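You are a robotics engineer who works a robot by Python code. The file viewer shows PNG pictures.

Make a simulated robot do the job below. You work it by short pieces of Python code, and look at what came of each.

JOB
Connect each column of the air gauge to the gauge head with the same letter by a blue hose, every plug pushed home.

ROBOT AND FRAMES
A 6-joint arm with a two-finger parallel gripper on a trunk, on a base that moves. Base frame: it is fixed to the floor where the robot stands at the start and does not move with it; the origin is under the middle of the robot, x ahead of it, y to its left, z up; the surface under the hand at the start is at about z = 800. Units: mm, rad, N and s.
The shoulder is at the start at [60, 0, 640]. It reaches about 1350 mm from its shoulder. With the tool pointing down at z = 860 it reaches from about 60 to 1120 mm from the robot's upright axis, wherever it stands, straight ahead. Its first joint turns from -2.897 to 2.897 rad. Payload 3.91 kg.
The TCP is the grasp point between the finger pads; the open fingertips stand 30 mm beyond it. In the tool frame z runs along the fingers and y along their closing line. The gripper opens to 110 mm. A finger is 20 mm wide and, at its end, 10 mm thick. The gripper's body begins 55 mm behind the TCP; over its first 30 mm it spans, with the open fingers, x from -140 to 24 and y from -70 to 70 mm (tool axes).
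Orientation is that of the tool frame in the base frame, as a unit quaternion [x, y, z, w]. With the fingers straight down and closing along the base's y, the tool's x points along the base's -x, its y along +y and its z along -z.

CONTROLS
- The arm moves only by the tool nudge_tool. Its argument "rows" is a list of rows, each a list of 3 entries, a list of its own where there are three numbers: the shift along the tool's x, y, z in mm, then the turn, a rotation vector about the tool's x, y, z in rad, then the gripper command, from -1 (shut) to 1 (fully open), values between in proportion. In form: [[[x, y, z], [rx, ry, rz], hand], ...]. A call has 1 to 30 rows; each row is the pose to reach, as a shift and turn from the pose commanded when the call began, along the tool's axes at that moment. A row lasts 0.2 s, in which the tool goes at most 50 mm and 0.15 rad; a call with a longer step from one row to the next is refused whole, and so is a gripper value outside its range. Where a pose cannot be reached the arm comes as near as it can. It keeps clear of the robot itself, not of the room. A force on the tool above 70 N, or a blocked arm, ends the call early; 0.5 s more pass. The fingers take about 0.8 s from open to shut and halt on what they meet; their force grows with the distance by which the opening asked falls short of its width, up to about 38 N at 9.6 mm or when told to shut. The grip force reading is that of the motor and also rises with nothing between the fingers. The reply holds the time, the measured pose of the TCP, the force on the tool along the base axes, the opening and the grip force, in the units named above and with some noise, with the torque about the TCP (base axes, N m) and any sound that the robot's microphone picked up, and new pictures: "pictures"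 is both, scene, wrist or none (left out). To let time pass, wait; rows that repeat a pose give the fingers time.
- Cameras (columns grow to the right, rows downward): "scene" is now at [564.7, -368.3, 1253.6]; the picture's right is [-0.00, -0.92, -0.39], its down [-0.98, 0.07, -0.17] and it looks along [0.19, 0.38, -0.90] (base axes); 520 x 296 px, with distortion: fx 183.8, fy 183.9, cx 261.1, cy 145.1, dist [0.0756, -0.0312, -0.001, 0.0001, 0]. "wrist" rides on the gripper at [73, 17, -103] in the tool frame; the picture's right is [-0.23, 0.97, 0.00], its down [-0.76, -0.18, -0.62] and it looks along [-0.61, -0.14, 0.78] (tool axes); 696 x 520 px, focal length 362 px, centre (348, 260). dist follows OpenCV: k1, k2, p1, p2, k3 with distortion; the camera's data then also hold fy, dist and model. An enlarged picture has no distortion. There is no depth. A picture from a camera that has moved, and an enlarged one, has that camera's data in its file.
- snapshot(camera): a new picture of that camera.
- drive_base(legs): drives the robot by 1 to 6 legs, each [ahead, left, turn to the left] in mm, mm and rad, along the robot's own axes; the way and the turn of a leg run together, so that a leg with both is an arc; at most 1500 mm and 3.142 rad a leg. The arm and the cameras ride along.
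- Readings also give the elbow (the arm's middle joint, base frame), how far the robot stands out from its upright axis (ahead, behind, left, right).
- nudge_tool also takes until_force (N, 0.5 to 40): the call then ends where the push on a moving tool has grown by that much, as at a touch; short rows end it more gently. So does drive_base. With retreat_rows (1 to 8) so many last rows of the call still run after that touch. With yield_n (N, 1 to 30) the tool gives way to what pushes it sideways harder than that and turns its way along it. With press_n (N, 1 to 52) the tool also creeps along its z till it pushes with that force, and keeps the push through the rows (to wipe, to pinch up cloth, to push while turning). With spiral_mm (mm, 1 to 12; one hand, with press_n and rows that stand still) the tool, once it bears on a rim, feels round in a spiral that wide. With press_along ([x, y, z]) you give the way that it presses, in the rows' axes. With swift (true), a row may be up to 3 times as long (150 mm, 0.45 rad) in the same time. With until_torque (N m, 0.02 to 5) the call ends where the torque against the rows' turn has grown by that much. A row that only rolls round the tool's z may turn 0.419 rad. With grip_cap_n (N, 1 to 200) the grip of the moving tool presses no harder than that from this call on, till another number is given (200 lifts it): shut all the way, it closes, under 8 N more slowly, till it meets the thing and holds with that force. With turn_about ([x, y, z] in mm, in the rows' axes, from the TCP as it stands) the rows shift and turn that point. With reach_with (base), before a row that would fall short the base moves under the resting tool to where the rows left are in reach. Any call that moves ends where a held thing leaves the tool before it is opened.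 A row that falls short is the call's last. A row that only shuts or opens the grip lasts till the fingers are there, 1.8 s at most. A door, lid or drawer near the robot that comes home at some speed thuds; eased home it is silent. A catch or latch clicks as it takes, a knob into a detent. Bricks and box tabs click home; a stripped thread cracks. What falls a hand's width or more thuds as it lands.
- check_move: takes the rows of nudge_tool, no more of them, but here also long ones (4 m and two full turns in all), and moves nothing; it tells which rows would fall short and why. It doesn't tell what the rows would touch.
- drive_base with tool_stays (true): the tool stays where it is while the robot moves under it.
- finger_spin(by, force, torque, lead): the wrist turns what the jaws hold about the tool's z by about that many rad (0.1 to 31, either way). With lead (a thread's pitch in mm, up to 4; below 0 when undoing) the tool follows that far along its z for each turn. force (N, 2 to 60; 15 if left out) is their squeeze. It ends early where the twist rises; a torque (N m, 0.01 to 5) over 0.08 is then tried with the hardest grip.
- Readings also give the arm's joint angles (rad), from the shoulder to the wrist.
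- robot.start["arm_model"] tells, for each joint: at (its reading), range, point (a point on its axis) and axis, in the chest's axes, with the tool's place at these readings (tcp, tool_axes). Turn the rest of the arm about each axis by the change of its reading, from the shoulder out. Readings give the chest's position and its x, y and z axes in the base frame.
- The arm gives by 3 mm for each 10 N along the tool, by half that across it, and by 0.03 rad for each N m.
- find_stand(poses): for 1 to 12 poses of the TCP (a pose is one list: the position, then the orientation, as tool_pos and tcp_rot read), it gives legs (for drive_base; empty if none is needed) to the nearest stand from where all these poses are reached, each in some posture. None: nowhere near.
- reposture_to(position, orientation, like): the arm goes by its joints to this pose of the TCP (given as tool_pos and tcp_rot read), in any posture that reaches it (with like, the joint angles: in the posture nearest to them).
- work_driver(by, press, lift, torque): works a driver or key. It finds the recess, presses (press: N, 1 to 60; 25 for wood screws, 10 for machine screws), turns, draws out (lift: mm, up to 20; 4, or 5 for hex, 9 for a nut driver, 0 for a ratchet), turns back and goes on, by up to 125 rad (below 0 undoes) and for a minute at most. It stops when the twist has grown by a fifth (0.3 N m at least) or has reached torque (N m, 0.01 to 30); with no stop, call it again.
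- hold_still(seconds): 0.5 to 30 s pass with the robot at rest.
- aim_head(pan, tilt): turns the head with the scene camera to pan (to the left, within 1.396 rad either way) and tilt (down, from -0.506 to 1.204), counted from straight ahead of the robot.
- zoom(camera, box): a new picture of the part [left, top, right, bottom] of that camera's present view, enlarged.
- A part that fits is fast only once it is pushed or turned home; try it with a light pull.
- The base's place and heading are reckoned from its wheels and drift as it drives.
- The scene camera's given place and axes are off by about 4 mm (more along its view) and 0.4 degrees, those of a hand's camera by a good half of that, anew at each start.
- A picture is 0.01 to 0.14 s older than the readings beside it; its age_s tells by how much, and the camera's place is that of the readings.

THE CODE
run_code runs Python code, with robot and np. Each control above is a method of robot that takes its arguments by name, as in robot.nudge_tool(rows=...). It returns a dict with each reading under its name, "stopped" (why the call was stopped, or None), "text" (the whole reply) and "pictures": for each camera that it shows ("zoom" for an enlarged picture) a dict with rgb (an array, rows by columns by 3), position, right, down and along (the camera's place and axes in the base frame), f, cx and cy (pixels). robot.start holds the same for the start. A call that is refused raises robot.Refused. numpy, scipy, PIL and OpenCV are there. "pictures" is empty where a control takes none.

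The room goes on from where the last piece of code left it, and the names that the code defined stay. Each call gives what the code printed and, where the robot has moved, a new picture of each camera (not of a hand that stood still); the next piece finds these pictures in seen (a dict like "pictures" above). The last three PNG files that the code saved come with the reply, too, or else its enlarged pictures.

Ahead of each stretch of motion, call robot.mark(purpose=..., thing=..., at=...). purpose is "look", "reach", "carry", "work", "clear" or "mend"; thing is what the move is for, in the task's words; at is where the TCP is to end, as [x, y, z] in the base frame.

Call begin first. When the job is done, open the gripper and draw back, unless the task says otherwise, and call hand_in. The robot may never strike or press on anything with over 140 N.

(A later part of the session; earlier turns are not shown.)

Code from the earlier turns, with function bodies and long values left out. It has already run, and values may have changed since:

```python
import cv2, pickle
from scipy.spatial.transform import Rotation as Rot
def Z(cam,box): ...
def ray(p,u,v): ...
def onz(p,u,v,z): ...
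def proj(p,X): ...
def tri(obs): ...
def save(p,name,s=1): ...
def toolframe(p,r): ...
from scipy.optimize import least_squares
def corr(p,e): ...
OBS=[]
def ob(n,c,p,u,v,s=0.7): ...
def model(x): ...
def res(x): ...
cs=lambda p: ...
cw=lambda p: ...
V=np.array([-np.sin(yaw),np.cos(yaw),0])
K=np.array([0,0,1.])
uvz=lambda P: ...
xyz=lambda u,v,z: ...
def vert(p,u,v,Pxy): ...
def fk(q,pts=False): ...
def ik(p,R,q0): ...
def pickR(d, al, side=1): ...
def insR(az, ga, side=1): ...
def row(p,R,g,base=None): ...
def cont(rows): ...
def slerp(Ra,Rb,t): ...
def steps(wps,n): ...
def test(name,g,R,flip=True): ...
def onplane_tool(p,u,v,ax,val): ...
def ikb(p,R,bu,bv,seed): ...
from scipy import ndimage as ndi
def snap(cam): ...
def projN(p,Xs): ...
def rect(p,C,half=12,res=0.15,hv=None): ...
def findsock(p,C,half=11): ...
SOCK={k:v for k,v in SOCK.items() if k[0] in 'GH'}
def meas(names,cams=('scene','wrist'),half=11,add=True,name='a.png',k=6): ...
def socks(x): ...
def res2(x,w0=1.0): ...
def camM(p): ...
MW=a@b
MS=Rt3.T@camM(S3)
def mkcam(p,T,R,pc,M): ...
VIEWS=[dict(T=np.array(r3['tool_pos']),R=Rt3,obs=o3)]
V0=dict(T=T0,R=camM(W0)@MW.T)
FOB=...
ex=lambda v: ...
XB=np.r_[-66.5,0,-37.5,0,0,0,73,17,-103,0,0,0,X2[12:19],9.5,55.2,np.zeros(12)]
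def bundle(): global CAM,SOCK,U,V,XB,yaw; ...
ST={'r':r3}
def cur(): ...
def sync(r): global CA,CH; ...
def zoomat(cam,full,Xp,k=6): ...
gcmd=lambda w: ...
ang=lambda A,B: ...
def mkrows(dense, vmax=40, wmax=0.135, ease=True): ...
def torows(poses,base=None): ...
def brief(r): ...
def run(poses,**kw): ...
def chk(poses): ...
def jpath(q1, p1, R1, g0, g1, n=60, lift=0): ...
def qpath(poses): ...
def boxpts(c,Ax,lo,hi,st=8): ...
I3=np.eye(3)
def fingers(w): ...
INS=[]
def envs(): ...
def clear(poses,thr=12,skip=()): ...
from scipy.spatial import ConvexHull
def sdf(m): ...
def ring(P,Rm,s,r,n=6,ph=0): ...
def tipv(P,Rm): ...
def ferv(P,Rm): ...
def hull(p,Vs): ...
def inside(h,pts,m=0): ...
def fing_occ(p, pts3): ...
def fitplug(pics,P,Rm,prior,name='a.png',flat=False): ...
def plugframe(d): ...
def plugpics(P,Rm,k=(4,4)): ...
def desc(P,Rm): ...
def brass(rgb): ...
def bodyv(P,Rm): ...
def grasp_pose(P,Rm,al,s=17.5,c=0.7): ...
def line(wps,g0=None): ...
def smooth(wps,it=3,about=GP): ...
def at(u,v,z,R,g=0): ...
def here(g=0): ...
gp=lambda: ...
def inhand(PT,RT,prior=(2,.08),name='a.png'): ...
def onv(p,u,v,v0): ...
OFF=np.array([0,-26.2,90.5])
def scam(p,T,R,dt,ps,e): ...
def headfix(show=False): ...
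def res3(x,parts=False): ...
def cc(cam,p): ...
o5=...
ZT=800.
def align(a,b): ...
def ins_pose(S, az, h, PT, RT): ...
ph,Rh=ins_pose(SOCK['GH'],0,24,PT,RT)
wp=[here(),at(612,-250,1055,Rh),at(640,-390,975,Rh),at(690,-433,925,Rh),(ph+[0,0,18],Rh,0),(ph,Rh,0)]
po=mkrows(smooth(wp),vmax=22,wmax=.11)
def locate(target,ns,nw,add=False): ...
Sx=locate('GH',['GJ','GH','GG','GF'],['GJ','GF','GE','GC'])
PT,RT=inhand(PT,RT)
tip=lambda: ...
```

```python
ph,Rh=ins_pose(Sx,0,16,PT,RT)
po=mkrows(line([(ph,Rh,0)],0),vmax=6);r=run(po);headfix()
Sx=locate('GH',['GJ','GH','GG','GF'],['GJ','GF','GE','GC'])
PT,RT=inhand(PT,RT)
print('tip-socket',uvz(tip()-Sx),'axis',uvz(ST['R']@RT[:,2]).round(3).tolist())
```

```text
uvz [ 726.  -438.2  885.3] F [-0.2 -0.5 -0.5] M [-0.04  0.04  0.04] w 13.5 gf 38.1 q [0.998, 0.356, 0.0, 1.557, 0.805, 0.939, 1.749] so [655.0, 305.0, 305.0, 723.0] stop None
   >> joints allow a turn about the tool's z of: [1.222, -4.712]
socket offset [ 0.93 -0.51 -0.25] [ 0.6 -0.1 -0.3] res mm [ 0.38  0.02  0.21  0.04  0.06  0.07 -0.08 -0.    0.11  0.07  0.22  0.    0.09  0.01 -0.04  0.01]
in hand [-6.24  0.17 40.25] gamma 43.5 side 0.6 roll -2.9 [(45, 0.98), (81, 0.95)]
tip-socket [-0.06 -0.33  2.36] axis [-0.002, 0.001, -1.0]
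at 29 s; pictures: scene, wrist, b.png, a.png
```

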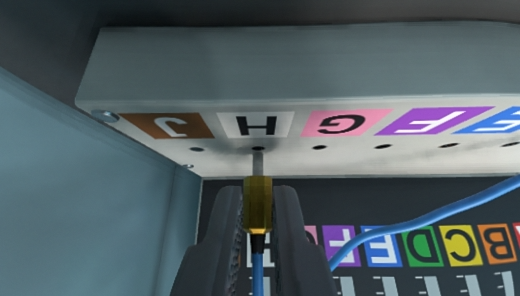

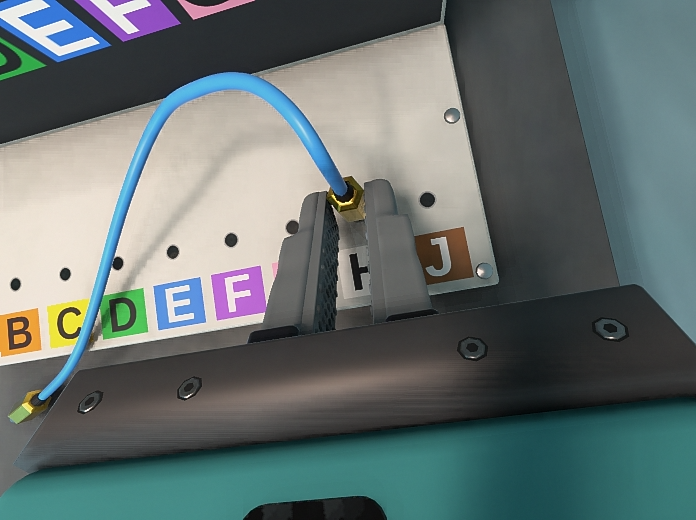

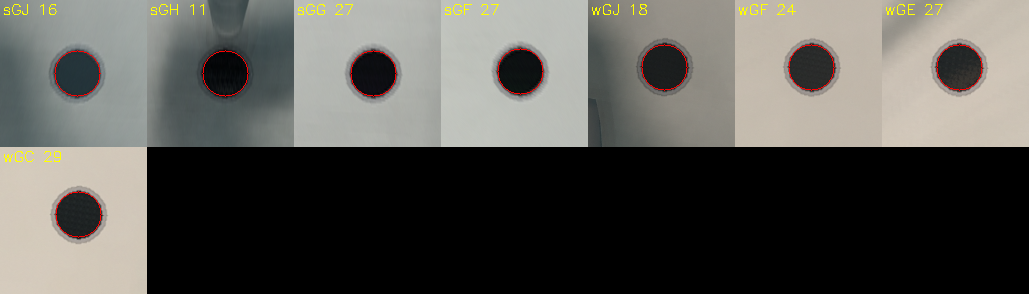

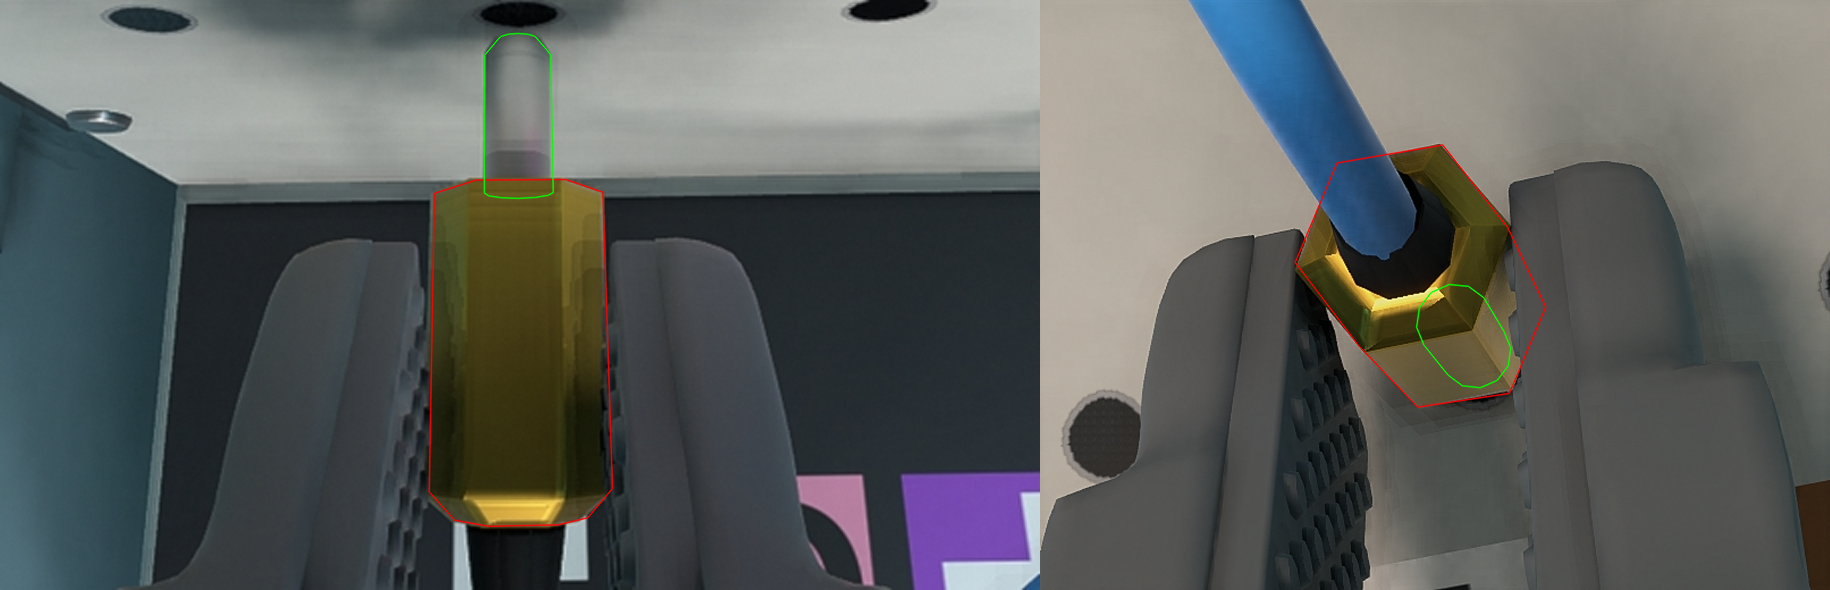

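```python
robot.mark(purpose='work',thing='plug into column H',at=(ST['T']-[0,0,16.4]).round().tolist())
T_=ST['T'].copy();R_=ST['R'].copy();e=(Sx-tip())*[1,1,0]
r=run([(T_+e+[0,0,-dz],R_,0) for dz in np.arange(1.5,19.6,1.5)],until_force=10)
def seat(name='a.png'):
    headfix();full=snap('scene');P=ST['T']+ST['R']@PT
    z=zoomat('scene',full,P,4);save(z,name,2);return z
print('moved',uvz(ST['T']-T_));z=seat()
```

```text
uvz [ 724.8 -437.4  872.4] F [ 0.  -0.2 -1. ] M [-0.03 -0.   -0.02] w 13.5 gf 37.5 q [0.998, 0.361, 0.0, 1.576, 0.827, 0.922, 1.719] so [655.0, 305.0, 305.0, 722.0] stop stopped in row 13: the force on the tool changed by as much as was asked; the commanded pose now lies on the row's line, as far along as the tool got
   >> joints allow a turn about the tool's z of: [1.222, -4.712]
   >> stopped in row 13: the force on the tool changed by as much as was asked; the commanded pose now lies on the row's line, as far along as the tool got
moved [ -1.12   0.74 -12.9 ]
at 32 s; pictures: scene, wrist, a.png
```

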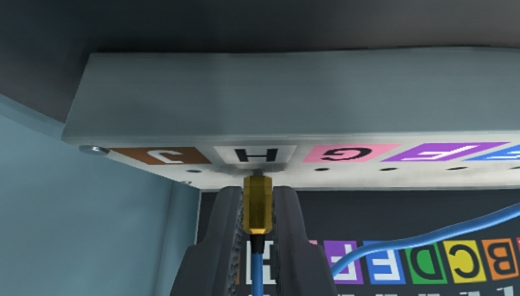

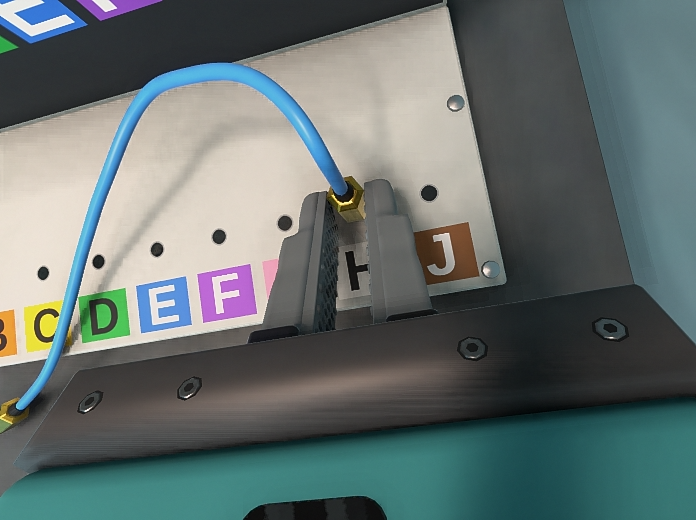

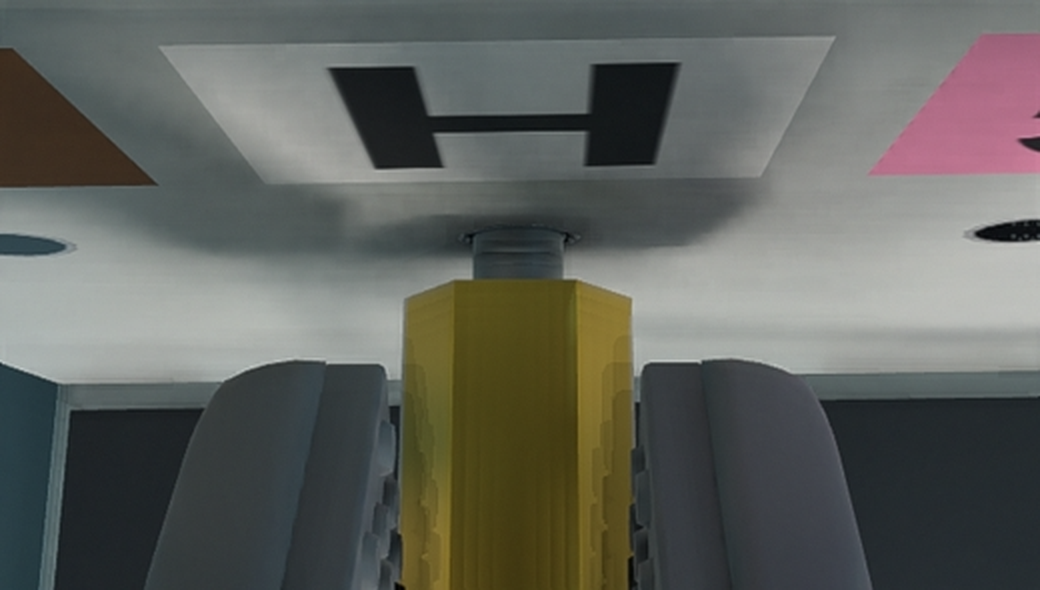

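```python
T_=ST['T'].copy();R_=ST['R'].copy();hd=R_[:,2]*[1,1,0];hd/=np.linalg.norm(hd)
r=run([(T_+0.17*dz*hd+[0,0,-dz],R_,0) for dz in list(np.arange(1.5,9.1,1.5))],until_force=30)
print('moved',uvz(ST['T']-T_));z=seat()
```

```text
uvz [ 726.8 -437.9  868.8] F [-3.9 -1.3  9.1] M [-0.04 -0.1   0.  ] w 13.5 gf 38.0 q [0.997, 0.365, 0.0, 1.581, 0.827, 0.911, 1.717] so [656.0, 305.0, 305.0, 721.0] stop None
   >> joints allow a turn about the tool's z of: [1.222, -4.712]
   >> heard: snap
moved [ 2.   -0.52 -3.6 ]
at 34 s; pictures: scene, wrist, a.png
```

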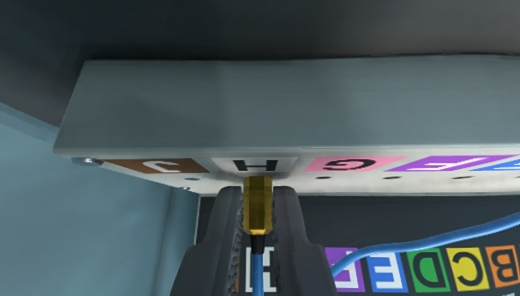

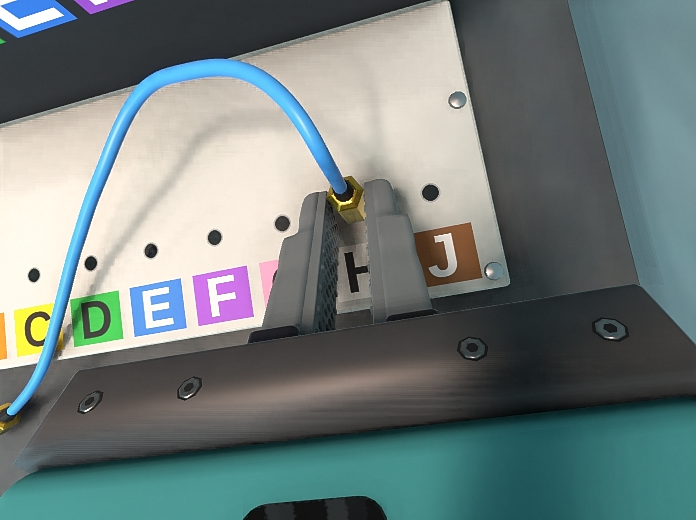

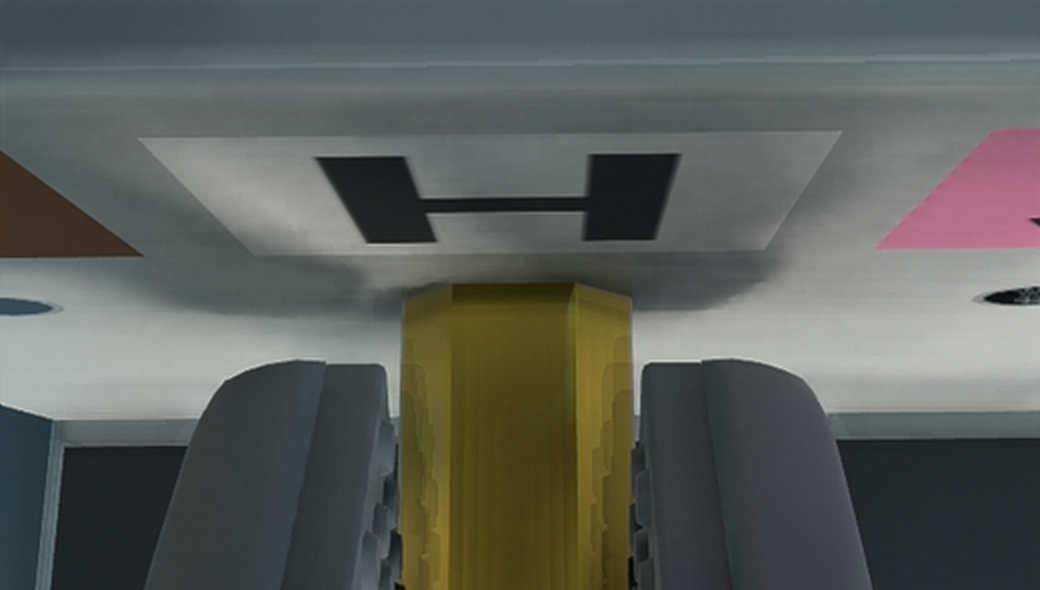

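```python
T_=ST['T'].copy();R_=ST['R'].copy()
r=run([(T_-1.5*hd*f+[0,0,6.0*f],R_,0) for f in (.5,1,1,1)])
print('moved',uvz(ST['T']-T_));z=seat()
```

```text
uvz [ 727.1 -438.   868.9] F [-0.6 -0.5 -3.3] M [-0.08  0.01 -0.04] w 13.5 gf 38.0 q [0.997, 0.363, 0.0, 1.58, 0.819, 0.915, 1.724] so [656.0, 305.0, 305.0, 722.0] stop None
   >> mean force: [-0.41, 0.08, -1.8]
   >> joints allow a turn about the tool's z of: [1.222, -4.712]
moved [ 0.21 -0.07  0.1 ]
at 35 s; pictures: scene, wrist, a.png
```

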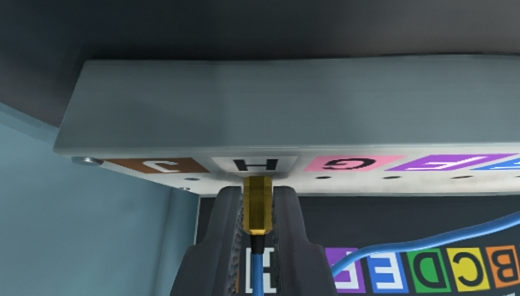

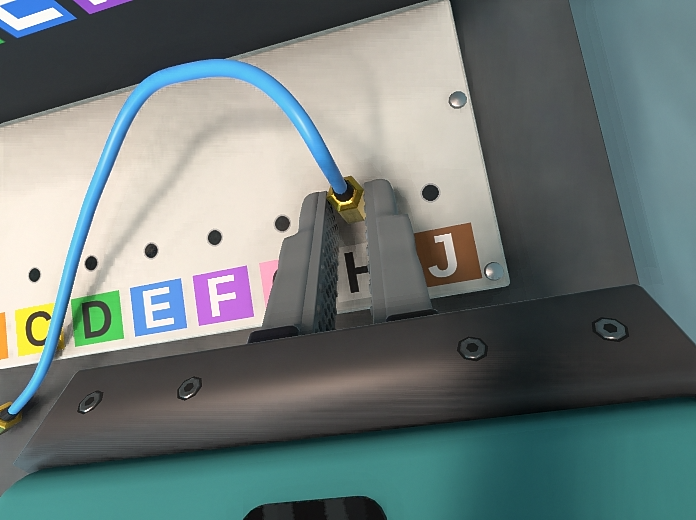

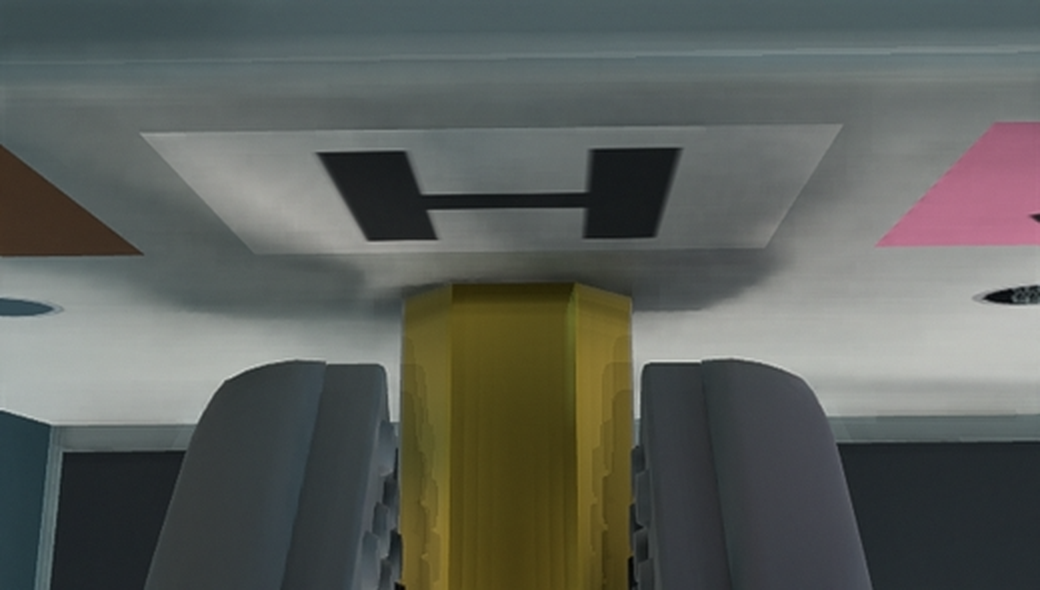

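```python
INS.append('GH')
T_=ST['T'].copy();R_=ST['R'].copy();T_=T_+[0,0,-1.0]
pe=T_-70*R_[:,2]+30*K+25*V
robot.mark(purpose='clear',thing='plug in column H',at=pe.round().tolist())
po=[(T_,R_,22),(T_,R_,22)]+mkrows(smooth([(T_,R_,22),(T_-45*R_[:,2],R_,22),(pe,R_,26)]),vmax=22)
clear(po,6,skip=('plugGH',));r=run(po);headfix()
```

```text
clearance: {'fing-gbase': (3.4, 1)}
uvz [ 677.2 -413.6  948.5] F [ 0.5  1.3 -0.2] M [ 0.05 -0.01  0.  ] w 26.3 gf 0.1 q [1.035, 0.257, 0.0, 1.58, 0.771, 1.021, 1.78] so [607.0, 305.0, 305.0, 699.0] stop None
   >> joints allow a turn about the tool's z of: [1.222, -4.712]
at 37 s; pictures: scene, wrist, 273_zoom.png
```

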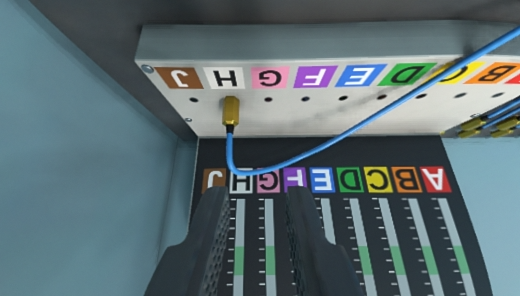

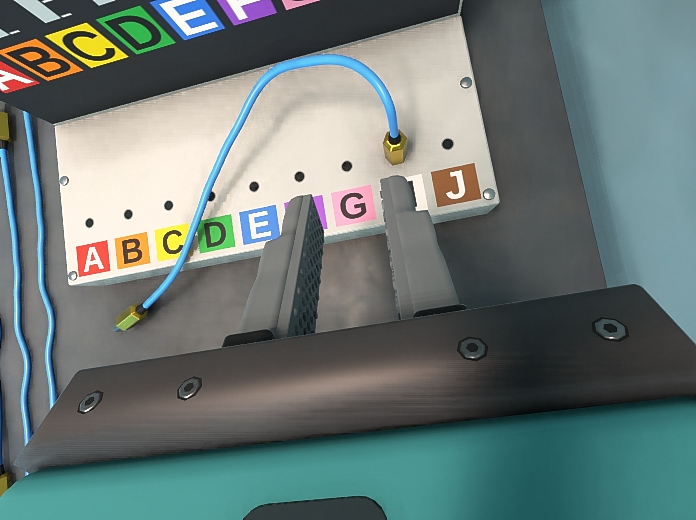

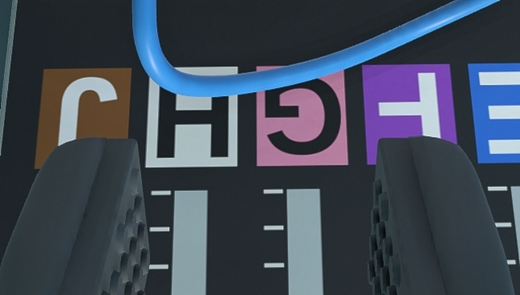

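```python
Wf=cc('wrist',snap('wrist'));Sf=cc('scene',snap('scene'))
def tipfit(P,Rm,pics,name='a.png'):
    # best of several start rolls and pitches
    best=None
    for ro in (0,np.pi/6):
        Pn,Rn,m=fitplug(pics,P,Rm@ex([0,0,ro]),(8,.5),None);sc=sum(a*b for a,b in m)
        if best is None or sc>best[0]: best=(sc,Pn,Rn)
    Pn,Rn,m=fitplug(pics,best[1],best[2],(8,.5),name);desc(Pn,Rn);print(m,'tip',uvz(Pn+14*Rn[:,2]).round(1));return Pn,Rn
t_=onz(Wf,115,330,803);print(uvz(t_));
for z in (807,815,825): print(z,uvz(onz(Wf,143,308,z)),np.linalg.norm(onz(Wf,143,308,z)-t_))
d=t_-onz(Wf,143,308,815);Rf=plugframe(d);Pf=t_-14*Rf[:,2]
Pf,Rf=tipfit(Pf,Rf,plugpics(Pf,Rf,(6,6)))
def blue(rgb):
    f=rgb.astype(np.float32);return (f[...,2]>1.35*f[...,0]+10)&(f[...,1]>f[...,0]+12)&(f[...,2]>f[...,1]+22)
sp=np.array([(230,135),(229,155),(233,170),(245,173),(270,168),(300,157),(330,143),(360,126),(400,102),(440,77),(480,53),(519,31)],float)
wpx=np.array([(395,135),(392,110),(382,85),(365,68),(335,59),(305,63),(277,70),(258,92),(240,125),(222,158),(207,190),(197,222),(186,252),(170,280),(146,305)],float)
dens=lambda a:np.c_[np.interp(np.linspace(0,len(a)-1,300),range(len(a)),a[:,0]),np.interp(np.linspace(0,len(a)-1,300),range(len(a)),a[:,1])]
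for u,v in sp:
    c=[(tri([(Sf,u,v),(Wf,a,b)])) for a,b in dens(wpx)];k=np.argmin([e[0] for _,e in c]);print(uvz(c[k][0]).round(0),round(c[k][1][0],1),end='; ')
```

```text
[ 664.36 -184.62  803.  ]
807 [ 678.3  -216.07  807.  ] 34.63077162517491
815 [ 677.81 -222.53  815.  ] 41.975991419783746
825 [ 677.2 -230.6  825. ] 52.5684824832181
plug front [ 669.04 -197.74  807.03] az 108.7 pitch -19.5 roll 22.3
[(0, 0), (117, 1.0)] tip [ 664.8 -185.2  802.4]
[ 753. -439.  868.] 0.0; [ 751. -438.  887.] 0.0; [ 760. -436.  898.] 0.0; [ 775. -427.  897.] 0.1; [ 790. -402.  890.] 0.0; [ 794. -370.  877.] 0.1; [ 773. -344.  869.] 0.1; [ 756. -322.  859.] 0.1; [ 733. -301.  850.] 0.1; [ 714. -285.  843.] 0.0; [ 700. -269.  835.] 0.1; [ 688. -249.  827.] 0.0;
at 37 s; pictures: a.png
```

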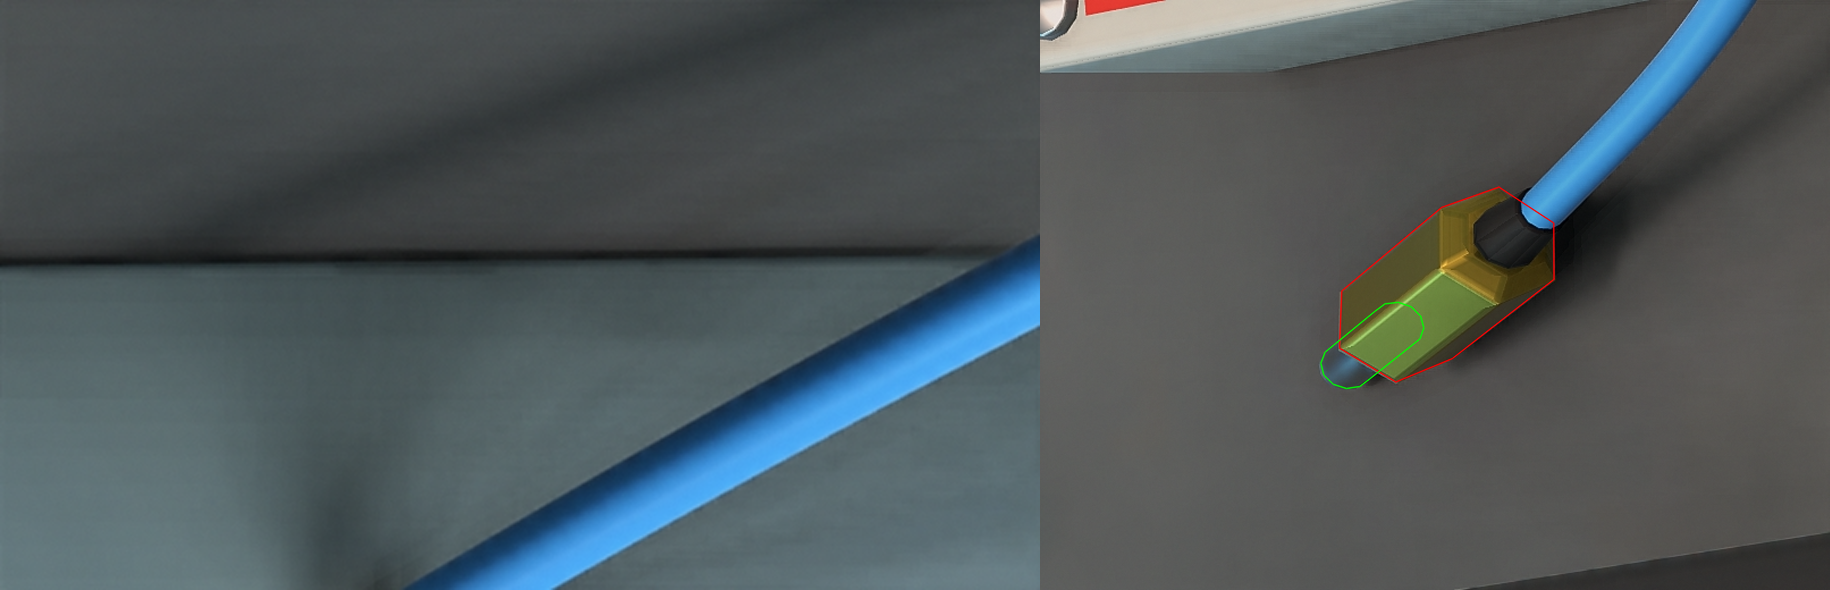

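```python
def grasp2(P,Rm,ga,side=-1,s=17,zmin=22.5,c=0.9,ztab=None):
    # side -1: tip on the wrist camera's side; +1: tip on the head's side
    d=Rm[:,2];h=d*[1,1,0];h/=np.linalg.norm(h);be=np.degrees(np.arcsin(-d[2]));R=pickR(h,90-be-ga,side)
    A=P-s*d;ztab=ZT if ztab is None else ztab
    for zc in np.arange(zmin,40,.1):
        p=A-R@[0,0,zc]
        if min((p+R@[sx*10,0,30])[2] for sx in (1,-1))>=ztab+c: break
    return p,R,zc
def ins_pose(S,az,h,PT,RT):
    d=RT[:,2];R=insR(az,np.degrees(np.arctan2(abs(d[0]),d[2])),1 if d[0]<0 else -1);R=align(R@d,-K)@R
    return S+K*h-R@PT,R
pg,Rg,zc=grasp2(Pf,Rf,62);print(zc,uvz(pg));clear([(pg,Rg,26)],30)
PT2=Rg.T@(Pf-pg);RT2=Rg.T@Rf;print(PT2,RT2[:,2])
pi_,Ri=ins_pose(SOCK['HH'],0,0,PT2,RT2);clear([(pi_,Ri,14)],30)
pp=pg-45*Rg[:,2]
q1,c=ik(pp,Rg,np.array([.8,.2,0,1.7,0.1,1.3,0.6]));print(q1,c)
q2,c=ik(pi_,Ri,np.array([1.2,.2,0,1.7,1,1,-1.3]));print(q2,c)
po=mkrows(jpath(q1,pp,Rg,26,28),vmax=35);clear(po,30);chk(po);print([uvz(p[0]).round(0).tolist() for p in po])
```

```text
22.5 [ 675.24 -216.06  834.97]
clearance: {'head-gbase': (19.4, 0), 'fing-table': (3.8, 0), 'fing-gbase': (-1.7, 0)}
[15.01 -0.   30.48] [ 0.88 -0.    0.47]
clearance: {'body-pins': (15.7, 0), 'fing-hblock': (4.6, 0), 'fing-pins': (14.1, 0)}
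[0.73 0.22 0.   1.67 0.07 1.38 0.5 ] 8.63903592704772e-26
[ 1.26  0.31  0.    1.77  1.26  1.08 -1.93] 2.668052804606375e-25
clearance: {'fing-gbase': (12.7, 16)}
17 rows: every row is in reach
[[679.0, -406.0, 945.0], [683.0, -391.0, 938.0], [687.0, -377.0, 932.0], [689.0, -362.0, 925.0], [691.0, -348.0, 919.0], [692.0, -335.0, 914.0], [693.0, -321.0, 908.0], [693.0, -309.0, 903.0], [692.0, -296.0, 899.0], [691.0, -284.0, 895.0], [690.0, -273.0, 891.0], [688.0, -262.0, 888.0], [686.0, -251.0, 885.0], [683.0, -241.0, 882.0], [680.0, -231.0, 881.0], [678.0, -225.0, 880.0], [677.0, -222.0, 879.0]]
at 37 s; pictures: scene, wrist
```

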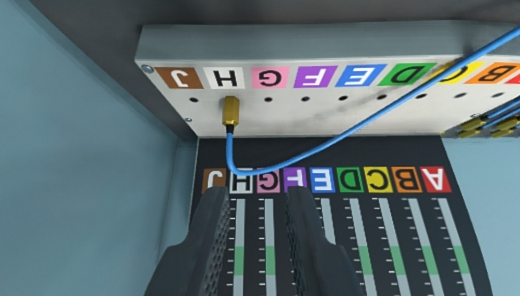

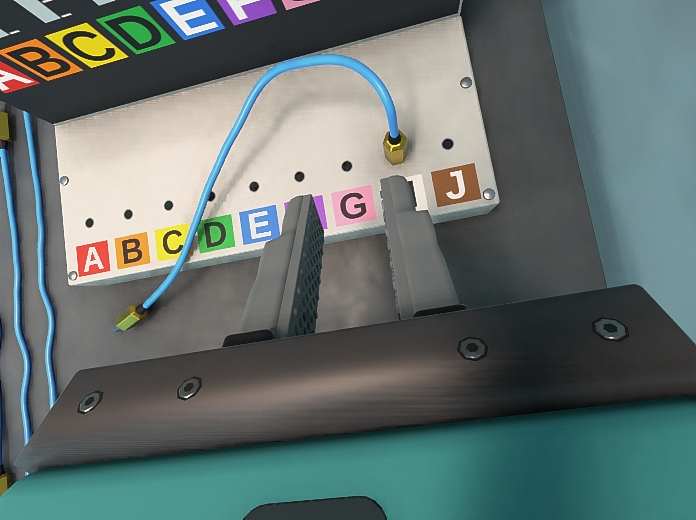

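```python
def grasp2(P,Rm,ga,side=-1,s=17,zmin=22.5,c=0.9,ztab=None,roll=0,w=21):
    d=Rm[:,2];h=d*[1,1,0];h/=np.linalg.norm(h);be=np.degrees(np.arcsin(-d[2]));R=ex(d*np.radians(roll))@pickR(h,90-be-ga,side)
    A=P-s*d;ztab=ZT if ztab is None else ztab
    for zc in np.arange(zmin,40,.1):
        p=A-R@[0,0,zc]
        if min((p+R@[sx*10,sy*(w/2+8),30])[2] for sx in (1,-1) for sy in (1,-1))>=ztab+c: break
    return p,R,zc
for ro in (-8,8):
    pg,Rg,zc=grasp2(Pf,Rf,62,roll=ro);print(ro,zc,uvz(Rg[:,2]),(Rg.T@Rf)[1]);clear([(pg,Rg,21)],30)
ro=-8 if uvz(grasp2(Pf,Rf,62,roll=-8)[1][:,2])[0]>uvz(grasp2(Pf,Rf,62,roll=8)[1][:,2])[0] else 8
pg,Rg,zc=grasp2(Pf,Rf,62,roll=ro);pp=pg-42*Rg[:,2]
q1,c=ik(pp,Rg,q1)
def jp(pp,Rg,q1,g0,g1,lift=0,**k):
    d=jpath(q1,pp,Rg,g0,g1);n=len(d);return mkrows([(p+K*lift*np.sin(np.pi*i/(n-1))**1.0,R,g) for i,(p,R,g) in enumerate(d)],**k)
po=jp(pp,Rg,q1,26,22,25,vmax=35);clear(po,20);chk(po)
robot.mark(purpose='reach',thing='free plug of the hose from column H',at=pg.round().tolist())
r=run(po);headfix(True)
Pf,Rf=tipfit(Pf,Rf,plugpics(Pf,Rf,(4,4)))
```

```text
-8 22.5 [ 0.07  0.18 -0.98] [-0.86  0.5  -0.  ]
clearance: {'head-gbase': (19.3, 0), 'fing-table': (1.2, 0), 'fing-gbase': (2.9, 0)}
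8 22.5 [-0.16  0.1  -0.98] [-0.97  0.25 -0.  ]
clearance: {'head-gbase': (13.0, 0), 'fing-table': (1.2, 0), 'fing-gbase': (-1.8, 0)}
clearance: {'fing-gbase': (14.2, 16)}
17 rows: every row is in reach
uvz [ 670.5 -223.2  877.3] F [ 0.3 -0.2 -0.3] M [ 0.01 -0.02 -0.01] w 22.1 gf 0.2 q [0.768, 0.187, 0.0, 1.714, 0.187, 1.319, 0.368] so [640.0, 305.0, 305.0, 575.0] stop None
   >> joints allow a turn about the tool's z of: [2.618, -3.316]
dt -0.0035999999999999782 3.6571102 0.7276678
plug front [ 668.51 -195.71  806.96] az 109.1 pitch -18.8 roll -26.8
[(76, 0.29), (140, 0.99)] tip [ 664.2 -183.2  802.5]
at 41 s; pictures: scene, wrist, a.png
```

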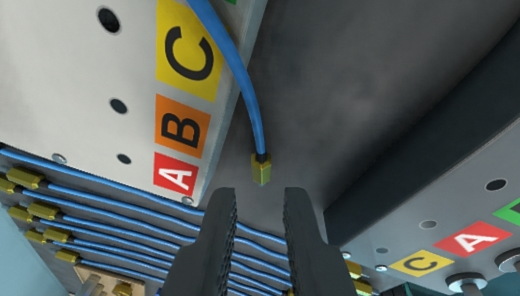

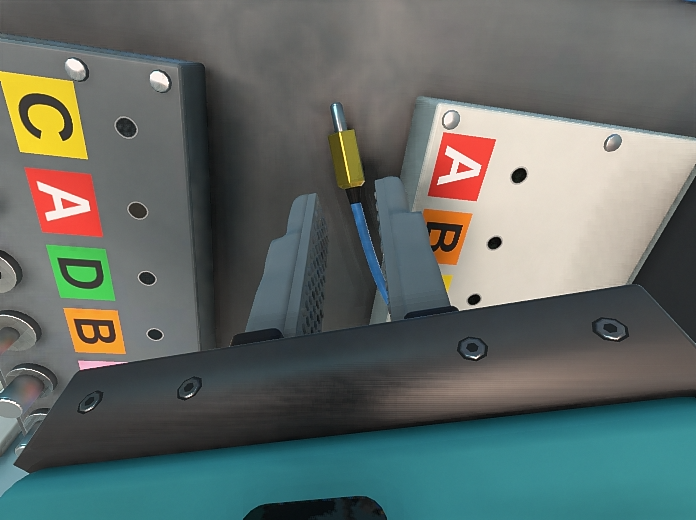

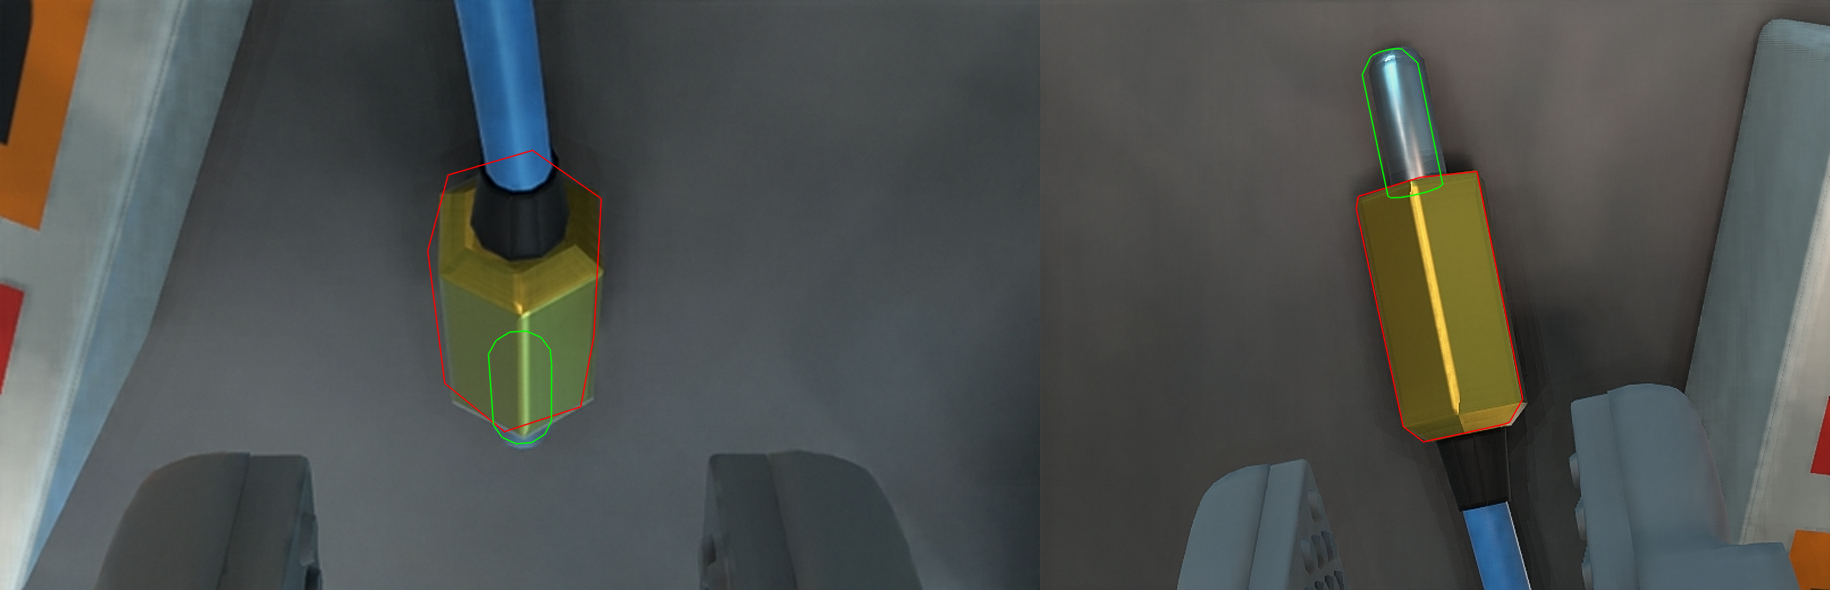

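```python
def fscore(pics,P,Rm):
    t=0
    for p in pics:
        m=brass(p['rgb']);h=np.zeros(m.shape,np.uint8);cv2.fillConvexPoly(h,(hull(p,bodyv(P,Rm))*8).astype(np.int32),1,8,3)
        near=cv2.dilate(h,np.ones((25,25),np.uint8))>0;h=h>0
        t+=((m&near&~h).sum()*1.0+(h&~m).sum()*0.5)/max(h.sum(),1)
    return t
def tipfit(P,Rm,pics,name='a.png',prior=(8,.5)):
    best=None
    for ro in np.radians([0,15,30,45]):
        Pn,Rn,m=fitplug(pics,P,Rm@ex([0,0,ro]),prior,None);sc=fscore(pics,Pn,Rn)
        if best is None or sc<best[0]: best=(sc,Pn,Rn)
    Pn,Rn,m=fitplug(pics,best[1],best[2],prior,name,scs=(.5,.3,.2));desc(Pn,Rn);print(m,'tip',uvz(Pn+14*Rn[:,2]).round(1));return Pn,Rn
def fitplug(pics,P,Rm,prior,name='a.png',scs=(3,1.5,.7,.4,.3)):
    D=[p.setdefault('sdf',None) if p.get('sdf') is not None else p.update(sdf=sdf(brass(p['rgb']))) or p['sdf'] for p in pics];P0,Rm0=P.copy(),Rm.copy()
    for it,sc in enumerate(scs):
        smp=[]
        for p in pics:
            Vs=bodyv(np.zeros(3),I3);q=projN(p,P+Vs@Rm.T);hv=ConvexHull(q).vertices;pts=[]
            for a,b in zip(hv,np.roll(hv,-1)):
                n=max(int(np.linalg.norm(q[a]-q[b])/4),1);pts+=[Vs[a]+(Vs[b]-Vs[a])*(k+.5)/n for k in range(n)]
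            pts=np.array(pts);W=P+pts@Rm.T;uv=projN(p,W);h,w=p['rgb'].shape[:2]
            ok=(uv[:,0]>2)&(uv[:,0]<w-3)&(uv[:,1]>2)&(uv[:,1]<h-3)&~fing_occ(p,W)
            s=(p['position']-P)@Rm[:,2]
            if s<-26: ok&=~inside(hull(p,ferv(P,Rm)),uv,3)
            if s>0: ok&=~inside(hull(p,tipv(P,Rm)),uv,3)
            smp.append(pts[ok])
        def f(x):
            Pn=P+x[:3];Rn=Rm@ex(x[3:]);out=[]
            for p,d,pts in zip(pics,D,smp):
                uv=projN(p,Pn+pts@Rn.T);e=ndi.map_coordinates(d,[uv[:,1],uv[:,0]],order=1,mode='nearest')*np.linalg.norm(P-p['position'])/p['f']
                out.append(np.sign(e)*np.sqrt(np.log1p((e/sc)**2)))
            out.append((Pn-P0)/prior[0]);out.append(Rot.from_matrix(Rm0.T@Rn).as_rotvec()/prior[1])
            return np.concatenate(out)
        def J(x):
            st=np.array([.05,.05,.05,.003,.003,.006]);return np.stack([(f(x+st*e)-f(x-st*e))/(2*st@e) for e in np.eye(6)],1)
        s=least_squares(f,np.zeros(6),J,x_scale=[1,1,1,.05,.05,.1],max_nfev=20);P=P+s.x[:3];Rm=Rm@ex(s.x[3:])
    ims=[];med=[]
    for p,d,pts in zip(pics,D,smp):
        uv=projN(p,P+pts@Rm.T);e=ndi.map_coordinates(d,[uv[:,1],uv[:,0]],order=1,mode='nearest')*np.linalg.norm(P-p['position'])/p['f'];med.append((len(e),round(float(np.mean(abs(e)<.3)),2) if len(e) else 0))
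        if not name: continue
        k=420/p['rgb'].shape[0];im=cv2.resize(p['rgb'],None,fx=k,fy=k,interpolation=cv2.INTER_CUBIC)[:420]
        for Vs,col in ((bodyv(P,Rm),(255,0,0)),(tipv(P,Rm),(0,255,0))): cv2.polylines(im,[((hull(p,Vs)+.5)*k*8-4).astype(np.int32)],True,col,1,cv2.LINE_AA,3)
        ims.append(im)
    if name and ims: save(np.hstack(ims),name)
    return P,Rm,med
Pf,Rf=tipfit(Pf,Rf,plugpics(Pf,Rf,(4,4)))
Wf=cc('wrist',snap('wrist'));print('gauge edge',uvz(onz(Wf,437,104,835.3)),uvz(onz(Wf,420,200,835.3)),'foot',uvz(onz(Wf,417,98,800)),'head edge',uvz(onz(Wf,181,65,835.3)),uvz(onz(Wf,203,66,800)))
pg,Rg,zc=grasp2(Pf,Rf,62,roll=-8);print(uvz(pg-ST['T']),zc);clear([(pg,Rg,21)],30)
```

```text
plug front [ 668.52 -195.56  807.09] az 108.9 pitch -17.8 roll -26.8
[(76, 0.34), (140, 0.98)] tip [ 664.2 -182.9  802.8]
gauge edge [ 703.12 -175.09  835.3 ] [ 705.76 -215.56  835.3 ] foot [ 704.44 -175.41  800.  ] head edge [ 605.   -175.01  835.3 ] [ 604.03 -175.68  800.  ]
[  1.94   7.58 -42.88] 22.700000000000003
clearance: {'head-gbase': (16.3, 0), 'fing-table': (0.7, 0), 'fing-gbase': (3.1, 0)}
at 41 s; pictures: a.png
```

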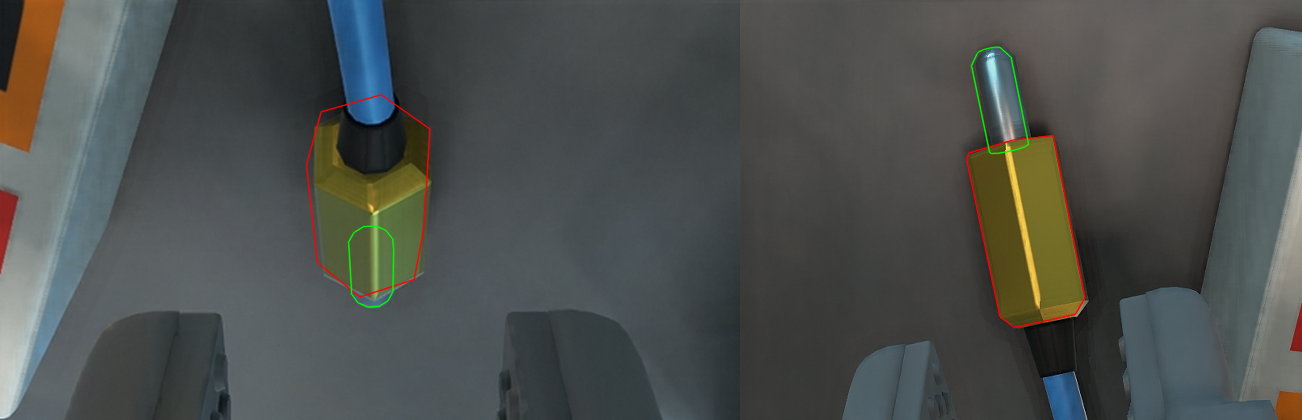

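```python
def descend_grip(pg,Rg,w=21):
    z=Rg[:,2]
    po=mkrows(line([(pg-22*z,Rg,w),(pg-6*z,Rg,w)]),vmax=16)
    r=run(po)
    if r['stopped']: return r
    T_=ST['T'].copy();R_=ST['R'].copy()
    r=run([(T_+z*dz,R_,w) for dz in (2.8,4.8,6.0)],until_force=4)
    if r['stopped']: return r
    return run([(ST['T'],ST['R'],0)])
r=descend_grip(pg,Rg);headfix(True)
PT=Rg.T@(Pf-pg);RT=Rg.T@Rf@ex([0,0,0]);print(PT,RT[:,2])
def seed(PT,RT,flats):
    d=RT[:,2]*[1,0,1];d/=np.linalg.norm(d);R=np.array([[0,1,0],np.cross(d,[0,1,0]),d]).T
    return PT*[1,0,1],(R@ex([0,0,np.pi/6]) if flats else R)
PT,RT=inhand(*seed(PT,RT,True))
```

```text
uvz [ 673.1 -218.1  839.3] F [ 0.5 -0.1 -0.4] M [-0.02  0.01  0.01] w 21.0 gf 0.1 q [0.764, 0.209, 0.0, 1.756, 0.208, 1.283, 0.349] so [643.0, 305.0, 305.0, 572.0] stop None
   >> joints allow a turn about the tool's z of: [2.618, -3.316]
uvz [ 673.  -215.4  833.6] F [-0.3 -0.1  0.8] M [-0.01 -0.03  0.03] w 21.0 gf 0.0 q [0.763, 0.209, 0.0, 1.765, 0.208, 1.272, 0.349] so [644.0, 305.0, 305.0, 570.0] stop None
   >> joints allow a turn about the tool's z of: [2.618, -3.316]
uvz [ 672.6 -215.5  833.3] F [ 0.5 -0.5  0.3] M [ 0.02 -0.05 -0.04] w 11.6 gf 38.2 q [0.764, 0.211, 0.0, 1.765, 0.208, 1.272, 0.347] so [643.0, 305.0, 305.0, 570.0] stop None
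   >> mean force: [0.37, -0.42, 0.33]
   >> joints allow a turn about the tool's z of: [2.618, -3.316]
dt -0.003999999999999979 5.327699 0.7486062
[15.01  0.   30.68] [0.88 0.   0.47]
in hand [13.34 -0.75 33.49] gamma -56.2 side -0.3 roll -28.6 [(17, 0.94), (89, 0.79)]
at 44 s; pictures: scene, wrist, a.png
```

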